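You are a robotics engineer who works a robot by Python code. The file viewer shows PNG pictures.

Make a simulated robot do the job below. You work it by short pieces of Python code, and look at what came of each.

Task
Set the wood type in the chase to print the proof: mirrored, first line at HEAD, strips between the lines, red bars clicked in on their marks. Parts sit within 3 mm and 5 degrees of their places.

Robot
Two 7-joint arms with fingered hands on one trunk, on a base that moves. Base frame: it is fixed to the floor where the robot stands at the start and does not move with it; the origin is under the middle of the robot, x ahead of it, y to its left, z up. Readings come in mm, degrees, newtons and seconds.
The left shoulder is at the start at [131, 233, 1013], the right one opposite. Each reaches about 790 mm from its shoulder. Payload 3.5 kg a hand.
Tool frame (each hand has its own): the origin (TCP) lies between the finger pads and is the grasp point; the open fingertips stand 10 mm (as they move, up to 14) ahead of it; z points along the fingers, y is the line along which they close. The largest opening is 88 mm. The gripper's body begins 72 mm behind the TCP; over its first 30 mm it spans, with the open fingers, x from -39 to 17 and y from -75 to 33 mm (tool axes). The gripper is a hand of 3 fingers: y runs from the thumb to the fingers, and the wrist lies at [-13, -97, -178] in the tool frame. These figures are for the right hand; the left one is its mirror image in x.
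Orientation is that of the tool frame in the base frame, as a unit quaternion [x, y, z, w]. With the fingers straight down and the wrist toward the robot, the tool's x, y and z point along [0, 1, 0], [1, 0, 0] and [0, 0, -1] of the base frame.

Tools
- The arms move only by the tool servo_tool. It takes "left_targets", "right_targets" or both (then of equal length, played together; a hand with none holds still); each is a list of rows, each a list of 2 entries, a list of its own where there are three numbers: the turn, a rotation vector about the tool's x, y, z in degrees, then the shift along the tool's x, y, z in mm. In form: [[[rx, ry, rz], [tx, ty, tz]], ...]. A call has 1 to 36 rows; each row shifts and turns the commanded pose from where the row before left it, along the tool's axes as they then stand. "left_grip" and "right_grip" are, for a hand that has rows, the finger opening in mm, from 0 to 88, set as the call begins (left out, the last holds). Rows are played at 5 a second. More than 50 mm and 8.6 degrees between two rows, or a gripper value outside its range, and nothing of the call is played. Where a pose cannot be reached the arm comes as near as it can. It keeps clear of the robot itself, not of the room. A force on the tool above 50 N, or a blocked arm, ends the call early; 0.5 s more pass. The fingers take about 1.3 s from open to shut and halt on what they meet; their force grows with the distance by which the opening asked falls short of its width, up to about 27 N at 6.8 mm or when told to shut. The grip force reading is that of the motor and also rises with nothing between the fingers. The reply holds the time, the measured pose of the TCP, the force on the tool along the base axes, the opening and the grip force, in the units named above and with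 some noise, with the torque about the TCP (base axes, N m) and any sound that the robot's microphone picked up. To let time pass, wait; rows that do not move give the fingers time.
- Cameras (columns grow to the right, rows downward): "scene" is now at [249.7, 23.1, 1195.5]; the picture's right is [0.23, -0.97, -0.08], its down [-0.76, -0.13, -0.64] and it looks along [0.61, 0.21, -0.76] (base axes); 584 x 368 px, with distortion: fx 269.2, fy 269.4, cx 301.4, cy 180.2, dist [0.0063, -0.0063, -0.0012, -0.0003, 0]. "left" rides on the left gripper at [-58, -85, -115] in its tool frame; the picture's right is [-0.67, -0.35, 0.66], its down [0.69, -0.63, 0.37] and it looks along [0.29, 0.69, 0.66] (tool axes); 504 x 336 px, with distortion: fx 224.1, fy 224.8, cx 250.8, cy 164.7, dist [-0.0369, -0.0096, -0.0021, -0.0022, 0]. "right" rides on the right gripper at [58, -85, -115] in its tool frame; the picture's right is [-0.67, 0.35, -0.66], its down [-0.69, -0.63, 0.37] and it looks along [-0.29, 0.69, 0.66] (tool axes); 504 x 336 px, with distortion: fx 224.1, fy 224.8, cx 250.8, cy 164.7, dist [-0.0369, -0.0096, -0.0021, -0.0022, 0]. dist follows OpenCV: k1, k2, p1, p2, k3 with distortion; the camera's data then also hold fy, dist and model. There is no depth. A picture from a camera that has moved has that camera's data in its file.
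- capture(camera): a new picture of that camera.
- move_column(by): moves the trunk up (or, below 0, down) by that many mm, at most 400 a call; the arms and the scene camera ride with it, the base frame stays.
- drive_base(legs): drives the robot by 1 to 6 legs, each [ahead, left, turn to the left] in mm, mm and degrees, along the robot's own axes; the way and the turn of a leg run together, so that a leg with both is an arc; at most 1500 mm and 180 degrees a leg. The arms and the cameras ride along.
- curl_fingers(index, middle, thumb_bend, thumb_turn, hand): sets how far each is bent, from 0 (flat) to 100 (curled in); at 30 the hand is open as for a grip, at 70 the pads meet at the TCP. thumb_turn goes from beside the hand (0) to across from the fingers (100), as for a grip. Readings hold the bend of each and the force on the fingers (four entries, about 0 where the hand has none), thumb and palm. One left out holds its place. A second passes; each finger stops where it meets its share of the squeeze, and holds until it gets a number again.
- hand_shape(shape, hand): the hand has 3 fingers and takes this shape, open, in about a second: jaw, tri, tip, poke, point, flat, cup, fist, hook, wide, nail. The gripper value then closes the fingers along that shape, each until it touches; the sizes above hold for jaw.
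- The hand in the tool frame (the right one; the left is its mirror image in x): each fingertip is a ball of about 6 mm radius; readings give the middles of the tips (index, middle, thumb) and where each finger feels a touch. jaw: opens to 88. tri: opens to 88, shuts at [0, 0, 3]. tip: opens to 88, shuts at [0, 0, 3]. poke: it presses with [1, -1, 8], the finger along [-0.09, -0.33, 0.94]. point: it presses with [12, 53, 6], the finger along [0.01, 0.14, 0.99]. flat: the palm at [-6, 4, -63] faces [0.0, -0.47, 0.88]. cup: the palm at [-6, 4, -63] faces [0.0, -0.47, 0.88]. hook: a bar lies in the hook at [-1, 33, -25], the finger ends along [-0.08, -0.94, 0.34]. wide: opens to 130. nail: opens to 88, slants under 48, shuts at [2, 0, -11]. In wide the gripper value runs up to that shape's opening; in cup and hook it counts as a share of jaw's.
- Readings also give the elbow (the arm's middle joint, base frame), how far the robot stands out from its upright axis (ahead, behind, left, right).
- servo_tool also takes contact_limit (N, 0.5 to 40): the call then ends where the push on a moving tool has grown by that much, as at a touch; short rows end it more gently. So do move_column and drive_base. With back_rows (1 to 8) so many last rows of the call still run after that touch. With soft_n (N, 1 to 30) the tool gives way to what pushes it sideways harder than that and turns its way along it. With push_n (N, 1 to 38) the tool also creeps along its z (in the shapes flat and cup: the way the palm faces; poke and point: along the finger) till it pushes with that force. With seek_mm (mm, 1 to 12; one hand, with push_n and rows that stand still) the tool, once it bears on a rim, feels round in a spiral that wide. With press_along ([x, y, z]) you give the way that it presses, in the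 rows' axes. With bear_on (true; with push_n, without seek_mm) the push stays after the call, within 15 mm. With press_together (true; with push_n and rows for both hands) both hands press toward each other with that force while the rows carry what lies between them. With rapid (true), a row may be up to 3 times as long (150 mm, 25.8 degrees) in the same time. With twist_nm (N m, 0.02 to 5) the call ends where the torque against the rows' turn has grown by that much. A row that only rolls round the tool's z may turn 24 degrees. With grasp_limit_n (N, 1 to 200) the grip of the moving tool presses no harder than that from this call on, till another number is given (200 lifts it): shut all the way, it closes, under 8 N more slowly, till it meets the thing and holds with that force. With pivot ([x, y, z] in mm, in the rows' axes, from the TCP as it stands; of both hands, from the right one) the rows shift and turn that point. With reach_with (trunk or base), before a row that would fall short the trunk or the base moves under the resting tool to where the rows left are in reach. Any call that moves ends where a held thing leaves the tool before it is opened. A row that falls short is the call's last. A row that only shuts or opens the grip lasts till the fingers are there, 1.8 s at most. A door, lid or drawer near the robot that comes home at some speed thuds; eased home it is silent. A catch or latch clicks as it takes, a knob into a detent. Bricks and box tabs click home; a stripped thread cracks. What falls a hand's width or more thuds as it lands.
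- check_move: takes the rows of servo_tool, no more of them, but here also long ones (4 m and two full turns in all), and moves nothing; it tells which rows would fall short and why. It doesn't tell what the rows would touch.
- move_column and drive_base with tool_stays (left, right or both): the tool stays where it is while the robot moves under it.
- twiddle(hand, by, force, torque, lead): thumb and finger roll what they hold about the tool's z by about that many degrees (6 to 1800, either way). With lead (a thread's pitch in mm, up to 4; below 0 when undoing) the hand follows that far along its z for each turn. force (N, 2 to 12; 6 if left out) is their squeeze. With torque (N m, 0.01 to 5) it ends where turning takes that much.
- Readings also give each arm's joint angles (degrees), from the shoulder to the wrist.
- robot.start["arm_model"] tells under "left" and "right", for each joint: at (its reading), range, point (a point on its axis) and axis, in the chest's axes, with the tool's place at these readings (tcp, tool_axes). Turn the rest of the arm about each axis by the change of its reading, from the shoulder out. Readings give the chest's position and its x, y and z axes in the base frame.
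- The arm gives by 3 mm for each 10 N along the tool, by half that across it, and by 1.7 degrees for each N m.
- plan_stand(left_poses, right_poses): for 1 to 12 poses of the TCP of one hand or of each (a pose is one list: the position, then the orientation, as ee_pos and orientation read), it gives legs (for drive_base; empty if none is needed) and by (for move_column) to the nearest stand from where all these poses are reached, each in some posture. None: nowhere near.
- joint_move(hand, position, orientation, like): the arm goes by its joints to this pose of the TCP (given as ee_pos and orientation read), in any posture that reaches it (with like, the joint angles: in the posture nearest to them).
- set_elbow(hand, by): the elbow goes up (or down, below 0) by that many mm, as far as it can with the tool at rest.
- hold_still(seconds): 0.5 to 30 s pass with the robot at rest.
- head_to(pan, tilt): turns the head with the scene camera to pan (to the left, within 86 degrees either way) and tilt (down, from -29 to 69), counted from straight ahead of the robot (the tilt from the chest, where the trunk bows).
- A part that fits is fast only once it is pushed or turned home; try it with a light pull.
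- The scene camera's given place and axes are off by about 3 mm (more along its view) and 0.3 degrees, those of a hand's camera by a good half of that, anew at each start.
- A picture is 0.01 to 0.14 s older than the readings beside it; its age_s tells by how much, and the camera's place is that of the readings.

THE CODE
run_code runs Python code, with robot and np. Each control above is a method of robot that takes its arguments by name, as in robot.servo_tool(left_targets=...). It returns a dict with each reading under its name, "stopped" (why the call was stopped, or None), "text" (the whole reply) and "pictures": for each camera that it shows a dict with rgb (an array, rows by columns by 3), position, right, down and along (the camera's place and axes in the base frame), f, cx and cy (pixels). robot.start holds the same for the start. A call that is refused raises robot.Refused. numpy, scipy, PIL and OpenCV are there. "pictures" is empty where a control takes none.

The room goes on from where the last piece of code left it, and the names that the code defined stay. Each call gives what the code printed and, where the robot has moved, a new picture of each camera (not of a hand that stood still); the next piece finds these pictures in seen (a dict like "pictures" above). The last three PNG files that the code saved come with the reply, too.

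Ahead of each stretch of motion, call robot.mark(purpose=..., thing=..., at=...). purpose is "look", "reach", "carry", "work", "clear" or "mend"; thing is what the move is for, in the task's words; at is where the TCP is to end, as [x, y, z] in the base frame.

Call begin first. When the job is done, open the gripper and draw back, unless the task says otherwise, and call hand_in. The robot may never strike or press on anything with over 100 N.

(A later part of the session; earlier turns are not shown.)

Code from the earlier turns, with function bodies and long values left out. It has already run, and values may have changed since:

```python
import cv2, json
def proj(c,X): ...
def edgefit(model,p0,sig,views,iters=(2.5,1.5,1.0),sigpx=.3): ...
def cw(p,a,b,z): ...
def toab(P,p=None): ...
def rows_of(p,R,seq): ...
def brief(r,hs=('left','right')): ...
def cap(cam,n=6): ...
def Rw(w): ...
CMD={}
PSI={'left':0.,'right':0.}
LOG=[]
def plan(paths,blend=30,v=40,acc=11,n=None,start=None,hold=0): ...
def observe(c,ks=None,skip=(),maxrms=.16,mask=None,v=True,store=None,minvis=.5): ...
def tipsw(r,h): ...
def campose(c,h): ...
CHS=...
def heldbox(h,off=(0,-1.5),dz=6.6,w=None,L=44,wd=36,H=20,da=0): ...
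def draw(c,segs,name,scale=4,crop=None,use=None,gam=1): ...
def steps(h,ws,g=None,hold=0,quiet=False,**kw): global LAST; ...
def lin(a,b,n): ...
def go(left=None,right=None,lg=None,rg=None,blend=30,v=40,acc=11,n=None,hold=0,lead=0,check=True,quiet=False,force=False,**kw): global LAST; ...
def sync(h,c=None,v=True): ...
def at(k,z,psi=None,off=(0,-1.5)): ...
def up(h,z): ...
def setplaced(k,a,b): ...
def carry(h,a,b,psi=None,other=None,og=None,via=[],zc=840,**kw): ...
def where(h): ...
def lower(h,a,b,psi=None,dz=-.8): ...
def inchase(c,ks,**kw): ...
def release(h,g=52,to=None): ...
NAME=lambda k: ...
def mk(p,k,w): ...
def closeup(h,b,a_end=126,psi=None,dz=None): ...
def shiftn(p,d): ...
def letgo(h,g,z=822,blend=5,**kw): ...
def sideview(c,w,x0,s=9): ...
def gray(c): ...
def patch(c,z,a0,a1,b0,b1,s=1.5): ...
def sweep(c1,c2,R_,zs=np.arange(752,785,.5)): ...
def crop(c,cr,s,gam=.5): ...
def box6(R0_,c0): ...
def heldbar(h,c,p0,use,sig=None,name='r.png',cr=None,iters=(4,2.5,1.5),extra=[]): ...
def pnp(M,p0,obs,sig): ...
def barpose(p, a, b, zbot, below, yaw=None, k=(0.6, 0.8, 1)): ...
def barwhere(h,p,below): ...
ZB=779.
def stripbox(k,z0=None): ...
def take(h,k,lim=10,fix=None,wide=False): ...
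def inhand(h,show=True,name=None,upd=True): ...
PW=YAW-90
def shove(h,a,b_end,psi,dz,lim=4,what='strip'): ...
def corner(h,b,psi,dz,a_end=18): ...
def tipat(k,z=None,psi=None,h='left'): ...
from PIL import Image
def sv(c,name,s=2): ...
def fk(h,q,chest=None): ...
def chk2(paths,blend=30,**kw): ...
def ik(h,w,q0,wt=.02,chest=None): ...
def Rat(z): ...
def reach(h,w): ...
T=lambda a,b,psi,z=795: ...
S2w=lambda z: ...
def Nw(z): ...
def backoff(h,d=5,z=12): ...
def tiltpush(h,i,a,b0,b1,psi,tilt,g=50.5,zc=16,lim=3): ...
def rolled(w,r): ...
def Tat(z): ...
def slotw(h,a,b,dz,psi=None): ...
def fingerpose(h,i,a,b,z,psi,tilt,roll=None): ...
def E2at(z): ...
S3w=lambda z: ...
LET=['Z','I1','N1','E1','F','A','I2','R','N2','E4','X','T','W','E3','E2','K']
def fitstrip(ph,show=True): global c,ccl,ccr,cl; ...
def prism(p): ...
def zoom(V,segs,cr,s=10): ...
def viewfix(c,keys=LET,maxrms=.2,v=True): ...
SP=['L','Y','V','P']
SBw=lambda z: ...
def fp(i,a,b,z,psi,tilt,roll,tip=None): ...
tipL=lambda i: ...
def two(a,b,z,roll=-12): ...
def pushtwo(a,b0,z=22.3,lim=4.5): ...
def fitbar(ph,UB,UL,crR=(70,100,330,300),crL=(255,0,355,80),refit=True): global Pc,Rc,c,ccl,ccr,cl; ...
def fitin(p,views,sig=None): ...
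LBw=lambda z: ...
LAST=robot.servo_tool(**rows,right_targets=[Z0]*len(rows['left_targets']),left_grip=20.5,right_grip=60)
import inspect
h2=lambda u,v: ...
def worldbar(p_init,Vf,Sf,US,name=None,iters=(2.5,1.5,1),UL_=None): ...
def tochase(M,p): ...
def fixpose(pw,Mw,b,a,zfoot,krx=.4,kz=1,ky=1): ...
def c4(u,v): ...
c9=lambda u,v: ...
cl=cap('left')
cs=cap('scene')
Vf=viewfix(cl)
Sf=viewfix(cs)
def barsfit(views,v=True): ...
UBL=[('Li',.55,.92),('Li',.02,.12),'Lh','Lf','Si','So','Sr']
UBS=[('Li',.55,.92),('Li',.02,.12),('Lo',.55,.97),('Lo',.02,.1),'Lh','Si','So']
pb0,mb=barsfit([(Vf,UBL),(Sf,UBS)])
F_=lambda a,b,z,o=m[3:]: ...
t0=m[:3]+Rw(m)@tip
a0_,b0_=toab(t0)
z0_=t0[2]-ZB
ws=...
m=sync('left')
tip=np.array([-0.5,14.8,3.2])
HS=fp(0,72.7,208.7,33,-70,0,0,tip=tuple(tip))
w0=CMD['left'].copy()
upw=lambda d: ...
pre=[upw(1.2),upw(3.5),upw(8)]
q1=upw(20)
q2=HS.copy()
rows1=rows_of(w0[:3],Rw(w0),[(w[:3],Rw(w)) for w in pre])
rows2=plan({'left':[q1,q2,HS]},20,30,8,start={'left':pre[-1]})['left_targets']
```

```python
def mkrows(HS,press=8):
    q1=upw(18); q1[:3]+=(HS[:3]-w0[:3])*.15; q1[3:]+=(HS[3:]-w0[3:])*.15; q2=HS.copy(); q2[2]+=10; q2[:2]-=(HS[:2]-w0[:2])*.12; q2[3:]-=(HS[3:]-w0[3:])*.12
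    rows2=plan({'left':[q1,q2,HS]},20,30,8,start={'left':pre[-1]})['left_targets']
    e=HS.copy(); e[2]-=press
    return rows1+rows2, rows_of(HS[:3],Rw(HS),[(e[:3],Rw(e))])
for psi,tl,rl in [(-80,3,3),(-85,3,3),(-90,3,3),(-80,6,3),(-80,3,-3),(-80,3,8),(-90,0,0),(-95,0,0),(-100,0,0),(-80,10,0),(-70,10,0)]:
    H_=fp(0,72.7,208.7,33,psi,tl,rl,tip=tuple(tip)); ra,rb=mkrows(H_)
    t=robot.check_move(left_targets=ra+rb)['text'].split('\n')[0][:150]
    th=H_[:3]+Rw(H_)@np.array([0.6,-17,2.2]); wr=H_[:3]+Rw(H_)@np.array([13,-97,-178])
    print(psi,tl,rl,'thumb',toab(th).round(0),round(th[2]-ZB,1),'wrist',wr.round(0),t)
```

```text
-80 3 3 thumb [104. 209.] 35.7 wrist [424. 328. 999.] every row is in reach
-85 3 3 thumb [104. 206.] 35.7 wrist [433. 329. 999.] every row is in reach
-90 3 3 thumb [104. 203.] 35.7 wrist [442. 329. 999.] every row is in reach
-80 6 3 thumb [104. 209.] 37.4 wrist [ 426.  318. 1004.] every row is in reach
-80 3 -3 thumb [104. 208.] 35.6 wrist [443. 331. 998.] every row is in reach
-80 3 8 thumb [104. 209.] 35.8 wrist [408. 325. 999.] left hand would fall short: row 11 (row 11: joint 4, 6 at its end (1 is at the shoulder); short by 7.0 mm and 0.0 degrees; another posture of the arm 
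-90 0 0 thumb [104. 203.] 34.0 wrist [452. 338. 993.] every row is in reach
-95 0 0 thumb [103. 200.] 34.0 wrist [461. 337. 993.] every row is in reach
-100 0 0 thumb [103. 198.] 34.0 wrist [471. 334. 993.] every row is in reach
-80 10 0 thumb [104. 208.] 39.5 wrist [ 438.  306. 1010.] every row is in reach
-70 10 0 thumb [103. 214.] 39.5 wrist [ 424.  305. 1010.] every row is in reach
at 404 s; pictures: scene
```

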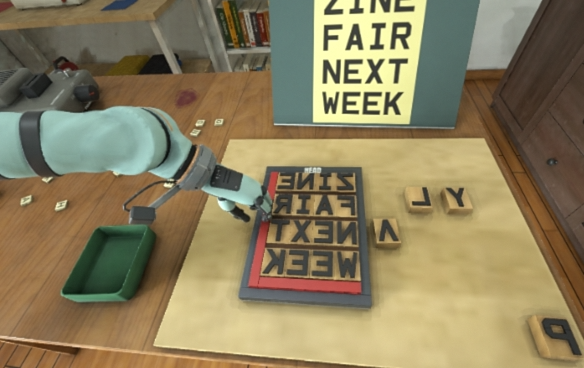

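```python
HS=fp(0,72.7,208.7,33.5,-81.5,5,-3,tip=tuple(tip)); ra,rb=mkrows(HS)
print(robot.check_move(left_targets=ra+rb)['text'].split('\n')[0][:150])
mk('reach','SB',HS)
LAST=robot.servo_tool(left_targets=ra); CMD['left']=HS.copy(); PSI['left']=HS[3]; LOG.append((dict(CMD),LAST)); brief(LAST,['left'])
print('heard',LAST.get('heard')); m=sync('left')
print(toab(tipsw(LAST,'left')).round(1),(tipsw(LAST,'left')[:,2]-ZB).round(1))
cl=cap('left'); cs=cap('scene'); Sf=viewfix(cs); sv(cl,'l.png',2)
draw(Sf,{},'c.png',7,(230,155,380,315),gam=.7)
```

```text
every row is in reach
t 407.1 stopped: None
  left [439.  241.2 816.3] psi -81.51 tilt [ 4.82 -2.98] F [-0.3, -0.7, 0.6] gap 21.3 gf 0.0 ff [0.0, 0.1, 0.0, 0.0, 0.0, 0.0] tips [[-0.1, 15.6, 3.2], [7.9, -2.7, -40.2], [0.6, -17.0, 2.2]] q [114.5, 76.9, -94.0, 140.0, 106.1, -46.5, 17.5]
heard None
sync left [438.08 241.58 816.88 -81.25   4.88  -2.96] cam-ee [-1.85  0.76  1.16] meas-cmd [ 1.45  0.56 -0.07  0.25 -0.12  0.04]
[[ 71.7 205.9]
 [ 86.4 195.7]
 [104.1 205.2]] [32.8 77.1 36.5]
scene ['Z', 'I1', 'N1', 'E1', 'F', 'A', 'I2', 'N2', 'W'] [-0.21 -0.04  0.59  0.    0.04  0.05] rms 0.55
at 407 s; pictures: scene, left, l.png, c.png
```

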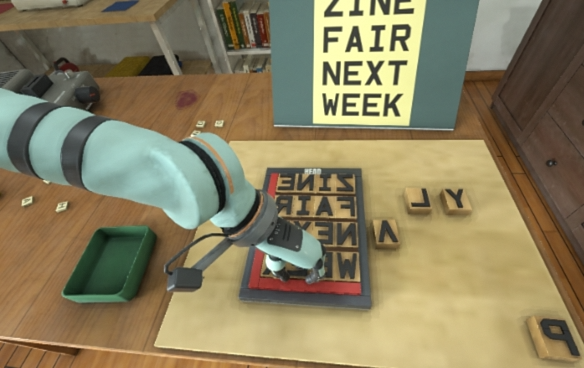

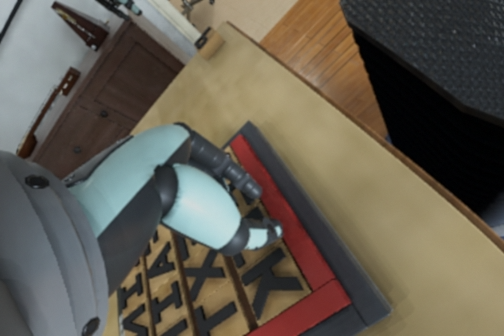

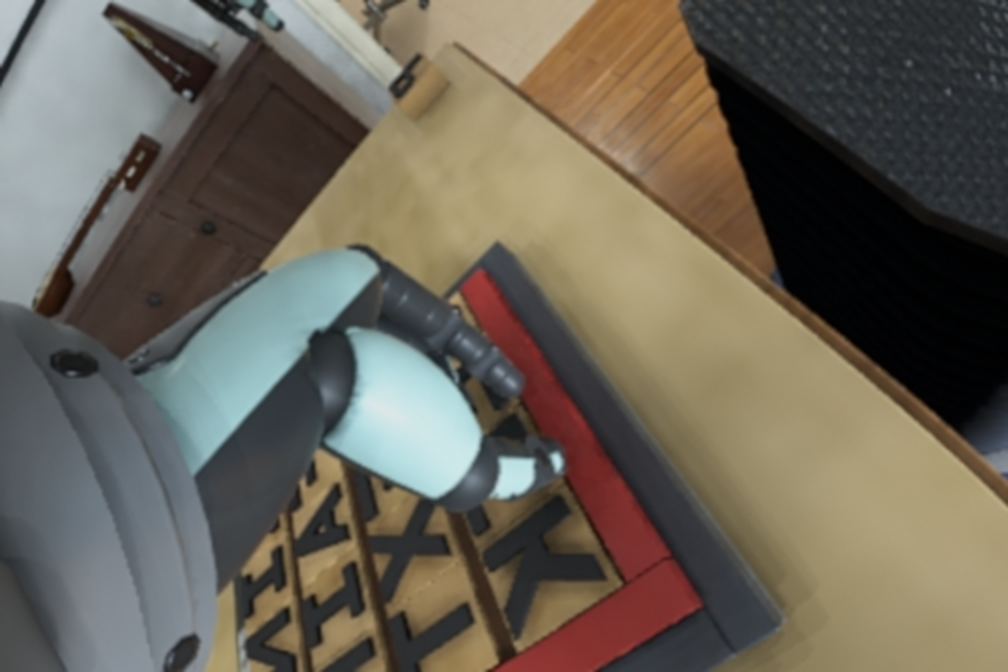

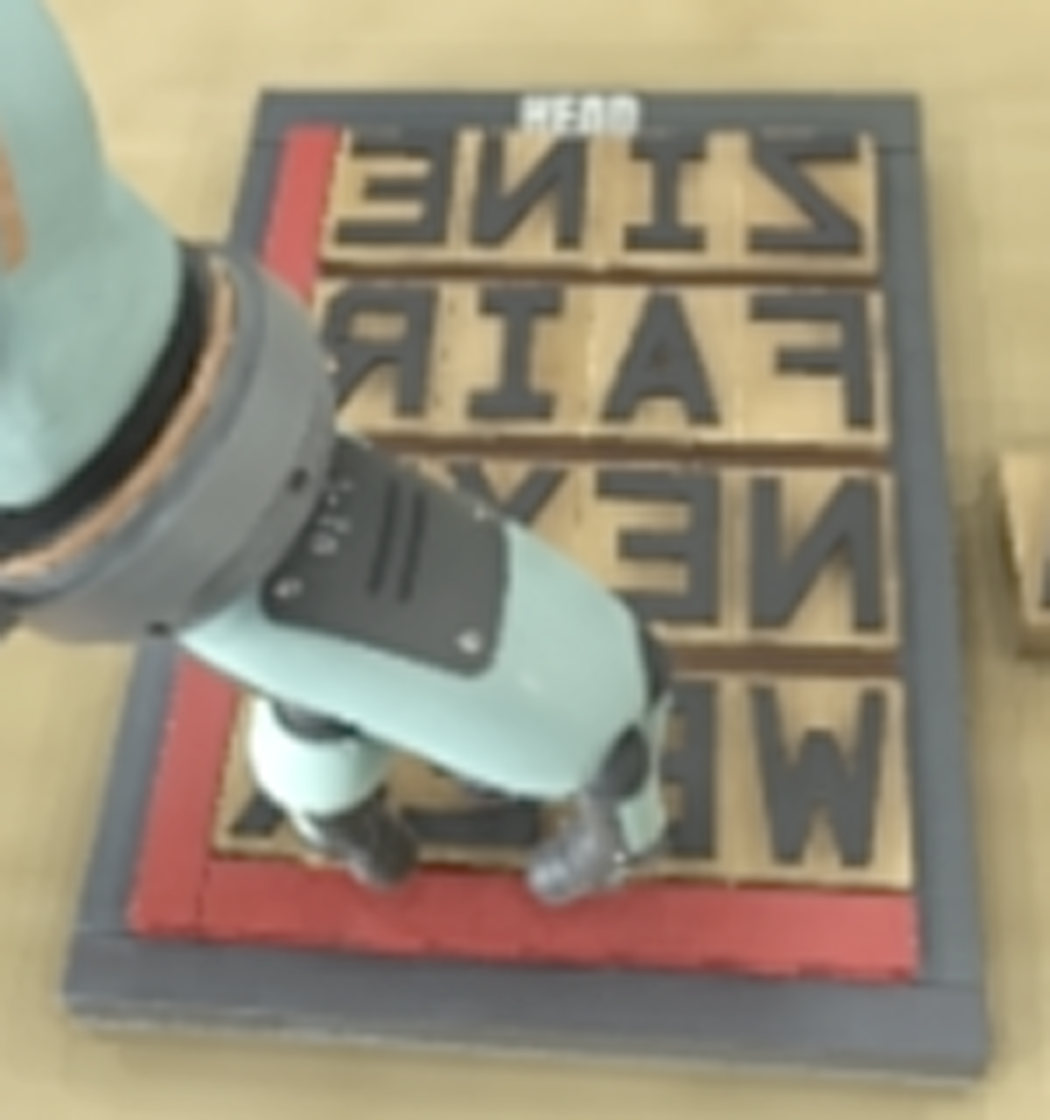

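```python
tip=np.array(LAST['left_fingertips'][0]); t0=m[:3]+Rw(m)@tip; a0_,b0_=toab(t0); z0_=t0[2]-ZB; print(a0_,b0_,z0_)
F_=lambda a,b,z,o=m[3:]: fp(0,a,b,z,o[0],o[1],o[2],tip=tuple(tip))
ws=[F_(a0_+(72.7-a0_)*f,b0_+(209-b0_)*f,z) for f,z in((.5,z0_-1.3),(.9,z0_-3),(1,28.7),(1,27.7),(1,26.9),(1,26.1),(1,25.3),(1,24.5),(1,23.7),(1,22.9),(1,22.1))]
mk('work','SB',ws[-4])
steps('left',ws,contact_limit=4)
print(LAST.get('heard'),LAST['stopped']); print(toab(tipsw(LAST,'left')).round(1),(tipsw(LAST,'left')[:,2]-ZB).round(1))
m=sync('left')
```

```text
72.2358951758797 206.72055145233526 33.37229770548731
t 408.8 stopped: stopped in row 6 (left hand): the force on the tool changed by as much as was asked; the commanded pose now lies on the row's line, as far along as the tool got
  left [436.4 241.  812.1] psi -81.28 tilt [ 4.82 -2.97] F [0.8, 0.6, 1.7] gap 22.2 gf 0.0 ff [1.3, 0.0, 0.0, 0.1, 0.0, 0.0] tips [[-0.1, 15.6, 3.2], [7.9, -3.3, -39.5], [0.6, -17.0, 2.2]] q [113.6, 76.7, -94.3, 140.4, 104.0, -45.9, 18.4]
  >> left_touch: [[-3.2, 18.5, 10.1], -, -]
  >> heard: snap
snap stopped in row 6 (left hand): the force on the tool changed by as much as was asked; the commanded pose now lies on the row's line, as far along as the tool got
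[[ 71.9 208.4]
 [ 87.2 198.3]
 [104.3 207.8]] [28.6 72.3 32.3]
sync left [435.8  241.66 811.68 -81.24   4.84  -3.14] cam-ee [-1.2   1.33 -0.85] meas-cmd [ 0.04 -0.04  6.07  0.01 -0.04 -0.18]
at 409 s; pictures: scene, left
```

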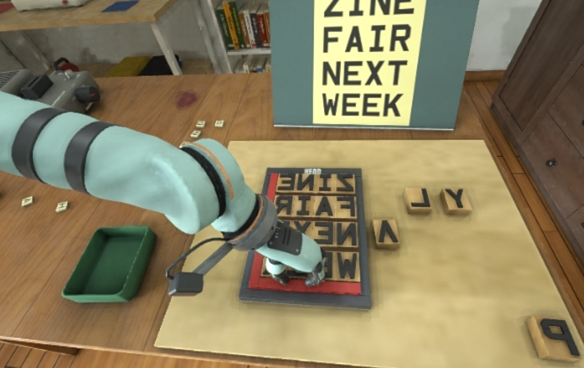

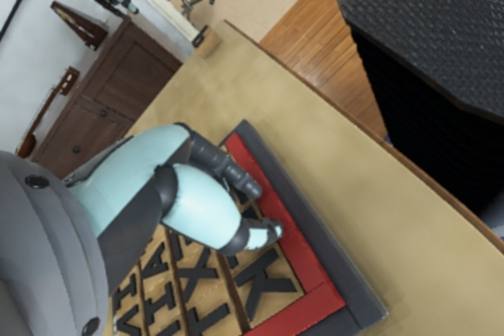

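```python
w0=CMD['left'].copy(); END=(520,450,880,PW)
pre=[upw(1.2),upw(3.5),upw(9),upw(18)]
q1=upw(50); q1[:2]+=(np.array(END[:2])-w0[:2])*.2; q1[4:]*=.8
r1=rows_of(w0[:3],Rw(w0),[(w[:3],Rw(w)) for w in pre]); r2=plan({'left':[q1,END]},35,40,11,start={'left':pre[-1]})['left_targets']
t=robot.check_move(left_targets=r1+r2)['text'].split('\n')[0]; print(t[:250])
assert 'short' not in t
mk('clear','SB',END)
steps('left',pre); print('heard',LAST.get('heard'))
if not LAST.get('heard'):
    go(left=[q1,END],lg=60,blend=35,check=False); print('heard',LAST.get('heard'))
cs=cap('scene',10); Sf=viewfix(cs); draw(Sf,{},'c.png',7,(230,155,380,315),gam=.8); sv(cs,'s.png',2)
```

```text
every row is in reach
t 409.9 stopped: None
  left [435.8 242.1 830.4] psi -81.28 tilt [ 4.82 -2.97] F [-1.0, -0.8, -0.5] gap 22.3 gf 0.0 ff [0.0, 0.0, 0.0, 0.0, 0.1, 0.0] tips [[-0.4, 16.7, 3.6], [7.9, -3.3, -39.5], [0.6, -17.0, 2.2]] q [116.0, 78.0, -92.8, 140.6, 109.4, -47.8, 17.2]
heard None
t 412.2 stopped: None
  left [520.1 450.2 881.5] psi -81.28 tilt [ 0.13 -0.22] F [0.3, -0.3, -0.1] gap 60.7 gf 0.1 ff [0.0, 0.0, 0.0, 0.0, 0.0, 0.0] tips [[-0.4, 35.5, 3.1], [7.6, -2.7, -40.1], [-0.4, -37.4, 3.3]] q [105.5, 107.0, -85.9, 115.4, 156.5, -72.2, -41.1]
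   rows 9
heard None
scene ['Z', 'I1', 'N1', 'E1', 'F', 'A', 'I2', 'R', 'N2', 'E4', 'X', 'T', 'W', 'E3', 'E2', 'K'] [-0.55 -0.1  -0.22 -0.    0.06  0.09] rms 0.62
at 412 s; pictures: scene, left, c.png, s.png
```

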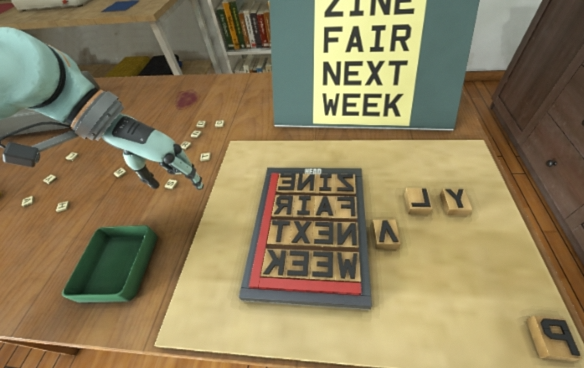

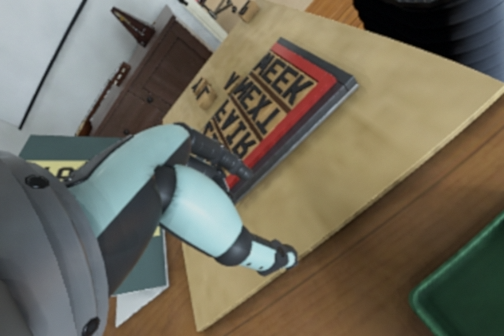

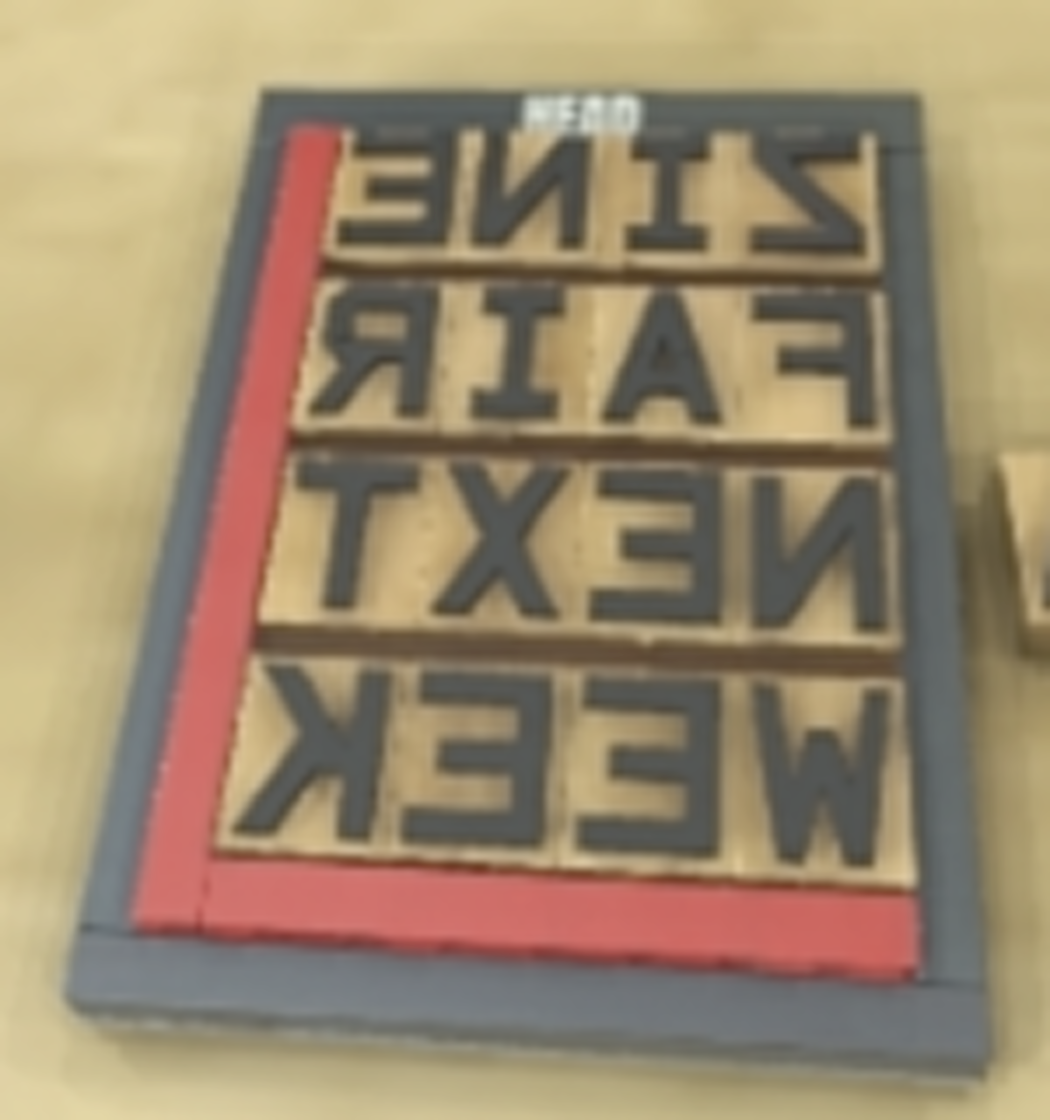

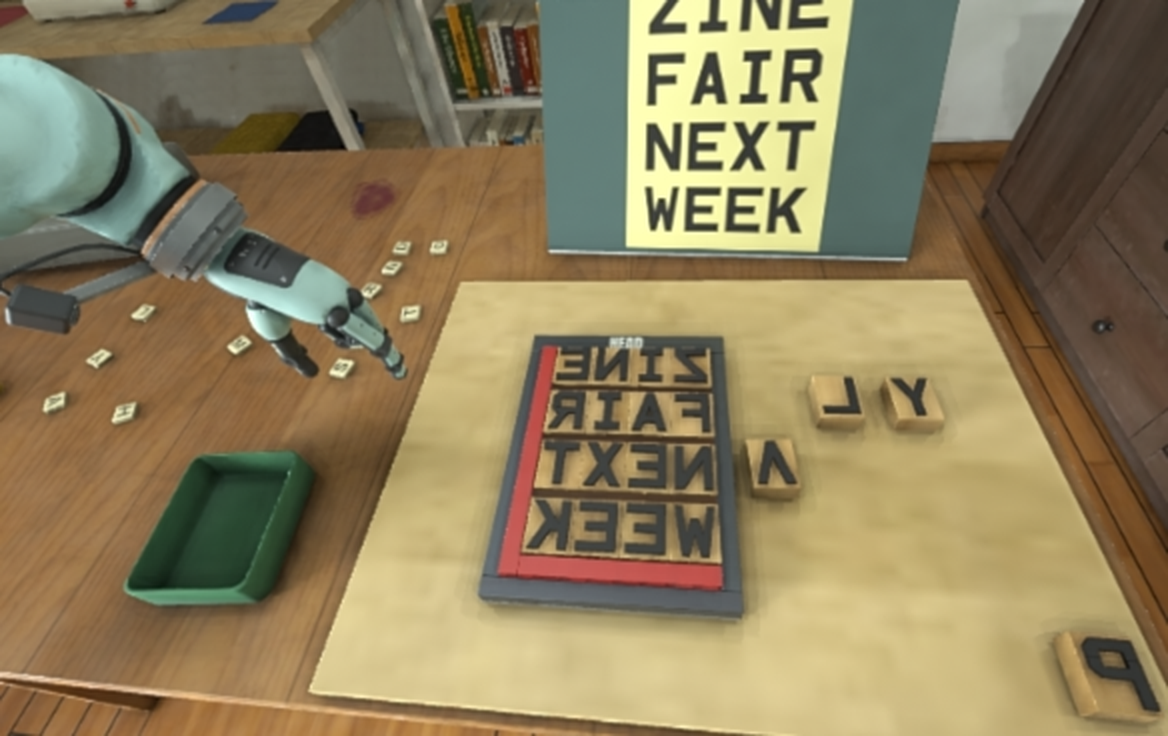

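```python
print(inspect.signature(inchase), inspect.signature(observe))
r_=inchase(cs,LET)
o=observe(cs,SP,v=True)
cl=cap('left',10); Vf=viewfix(cl)
pb,mb=barsfit([(Vf,[('Li',.45,.92),'Lf','Sr','Si']),(Sf,[('Li',.03,.92),('Lo',.03,.97),'Lh','Si','Sr'])])
# ortho view of the forme, mirrored = the print
k=4; A,B=np.meshgrid(np.arange(-20,180,1/k),np.arange(-25,235,1/k))
t=np.radians(CHS['yaw']); X=CHS['x']-A*np.sin(t)-B*np.cos(t); Y=CHS['y']+A*np.cos(t)-B*np.sin(t)
uv=proj(Sf,np.stack([X.ravel(),Y.ravel(),np.full(X.size,ZB+21.5)],1)).reshape(X.shape+(2,)).astype(np.float32)
im=cv2.remap(np.clip(cs['rgb'],0,255).astype(np.uint8),uv[...,0],uv[...,1],cv2.INTER_CUBIC)
Image.fromarray(im).save('print.png')
print([(r['time'],r.get('heard')) for c_,r in LOG if r.get('heard')])
```

```text
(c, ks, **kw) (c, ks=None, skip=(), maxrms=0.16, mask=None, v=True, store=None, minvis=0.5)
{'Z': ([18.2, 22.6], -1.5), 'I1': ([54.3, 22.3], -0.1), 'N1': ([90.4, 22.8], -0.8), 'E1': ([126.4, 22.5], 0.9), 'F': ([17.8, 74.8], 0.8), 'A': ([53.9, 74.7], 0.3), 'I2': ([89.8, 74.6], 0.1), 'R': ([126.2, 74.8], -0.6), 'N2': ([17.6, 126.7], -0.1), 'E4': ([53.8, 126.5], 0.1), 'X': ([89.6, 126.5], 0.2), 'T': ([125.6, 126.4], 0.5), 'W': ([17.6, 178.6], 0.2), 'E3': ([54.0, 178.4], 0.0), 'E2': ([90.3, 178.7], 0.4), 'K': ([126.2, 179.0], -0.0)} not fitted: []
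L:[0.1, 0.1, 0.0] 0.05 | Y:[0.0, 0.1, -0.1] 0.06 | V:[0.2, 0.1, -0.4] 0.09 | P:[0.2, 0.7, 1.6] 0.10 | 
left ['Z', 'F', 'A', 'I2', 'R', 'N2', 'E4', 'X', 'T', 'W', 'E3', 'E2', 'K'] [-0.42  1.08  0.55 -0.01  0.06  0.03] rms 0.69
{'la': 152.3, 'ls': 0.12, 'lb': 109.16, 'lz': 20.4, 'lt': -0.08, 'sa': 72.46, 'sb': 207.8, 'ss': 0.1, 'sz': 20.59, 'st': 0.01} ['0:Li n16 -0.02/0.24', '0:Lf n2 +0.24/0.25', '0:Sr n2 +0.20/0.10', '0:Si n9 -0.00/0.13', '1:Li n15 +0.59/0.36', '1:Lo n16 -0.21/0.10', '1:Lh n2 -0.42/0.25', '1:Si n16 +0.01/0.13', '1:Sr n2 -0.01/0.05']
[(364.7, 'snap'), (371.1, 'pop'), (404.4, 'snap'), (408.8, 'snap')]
at 412 s; pictures: print.png
```

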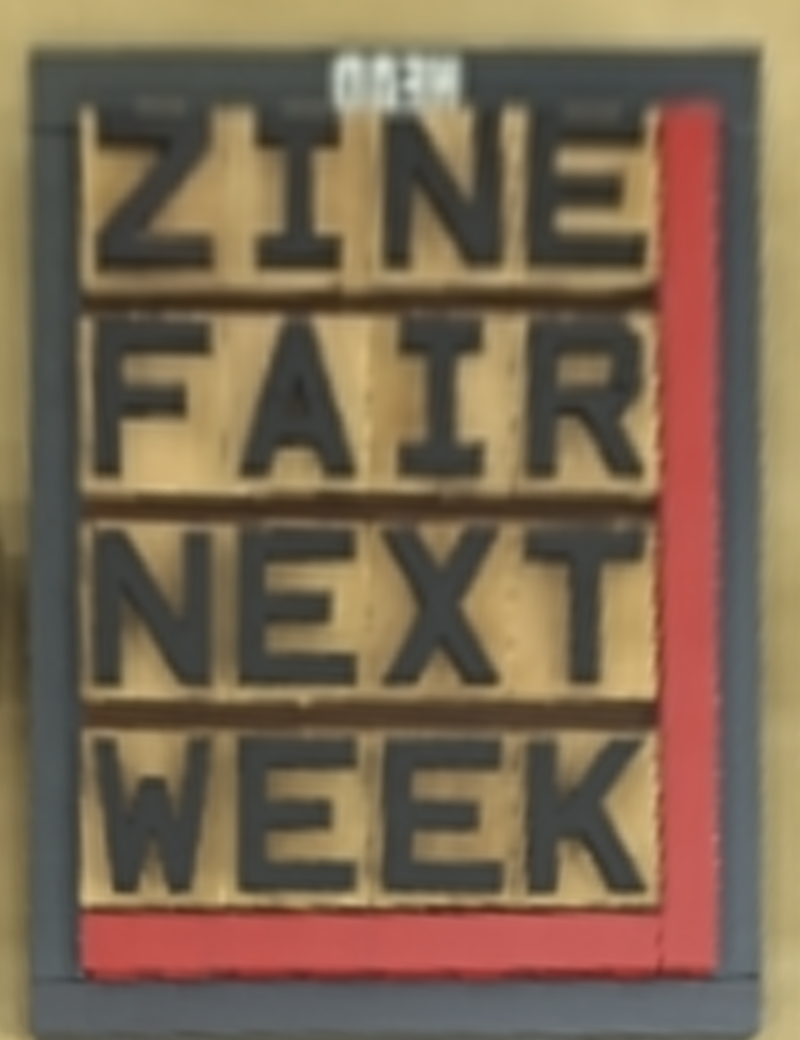

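Request:
hand_in()

```text
Handed in.
```

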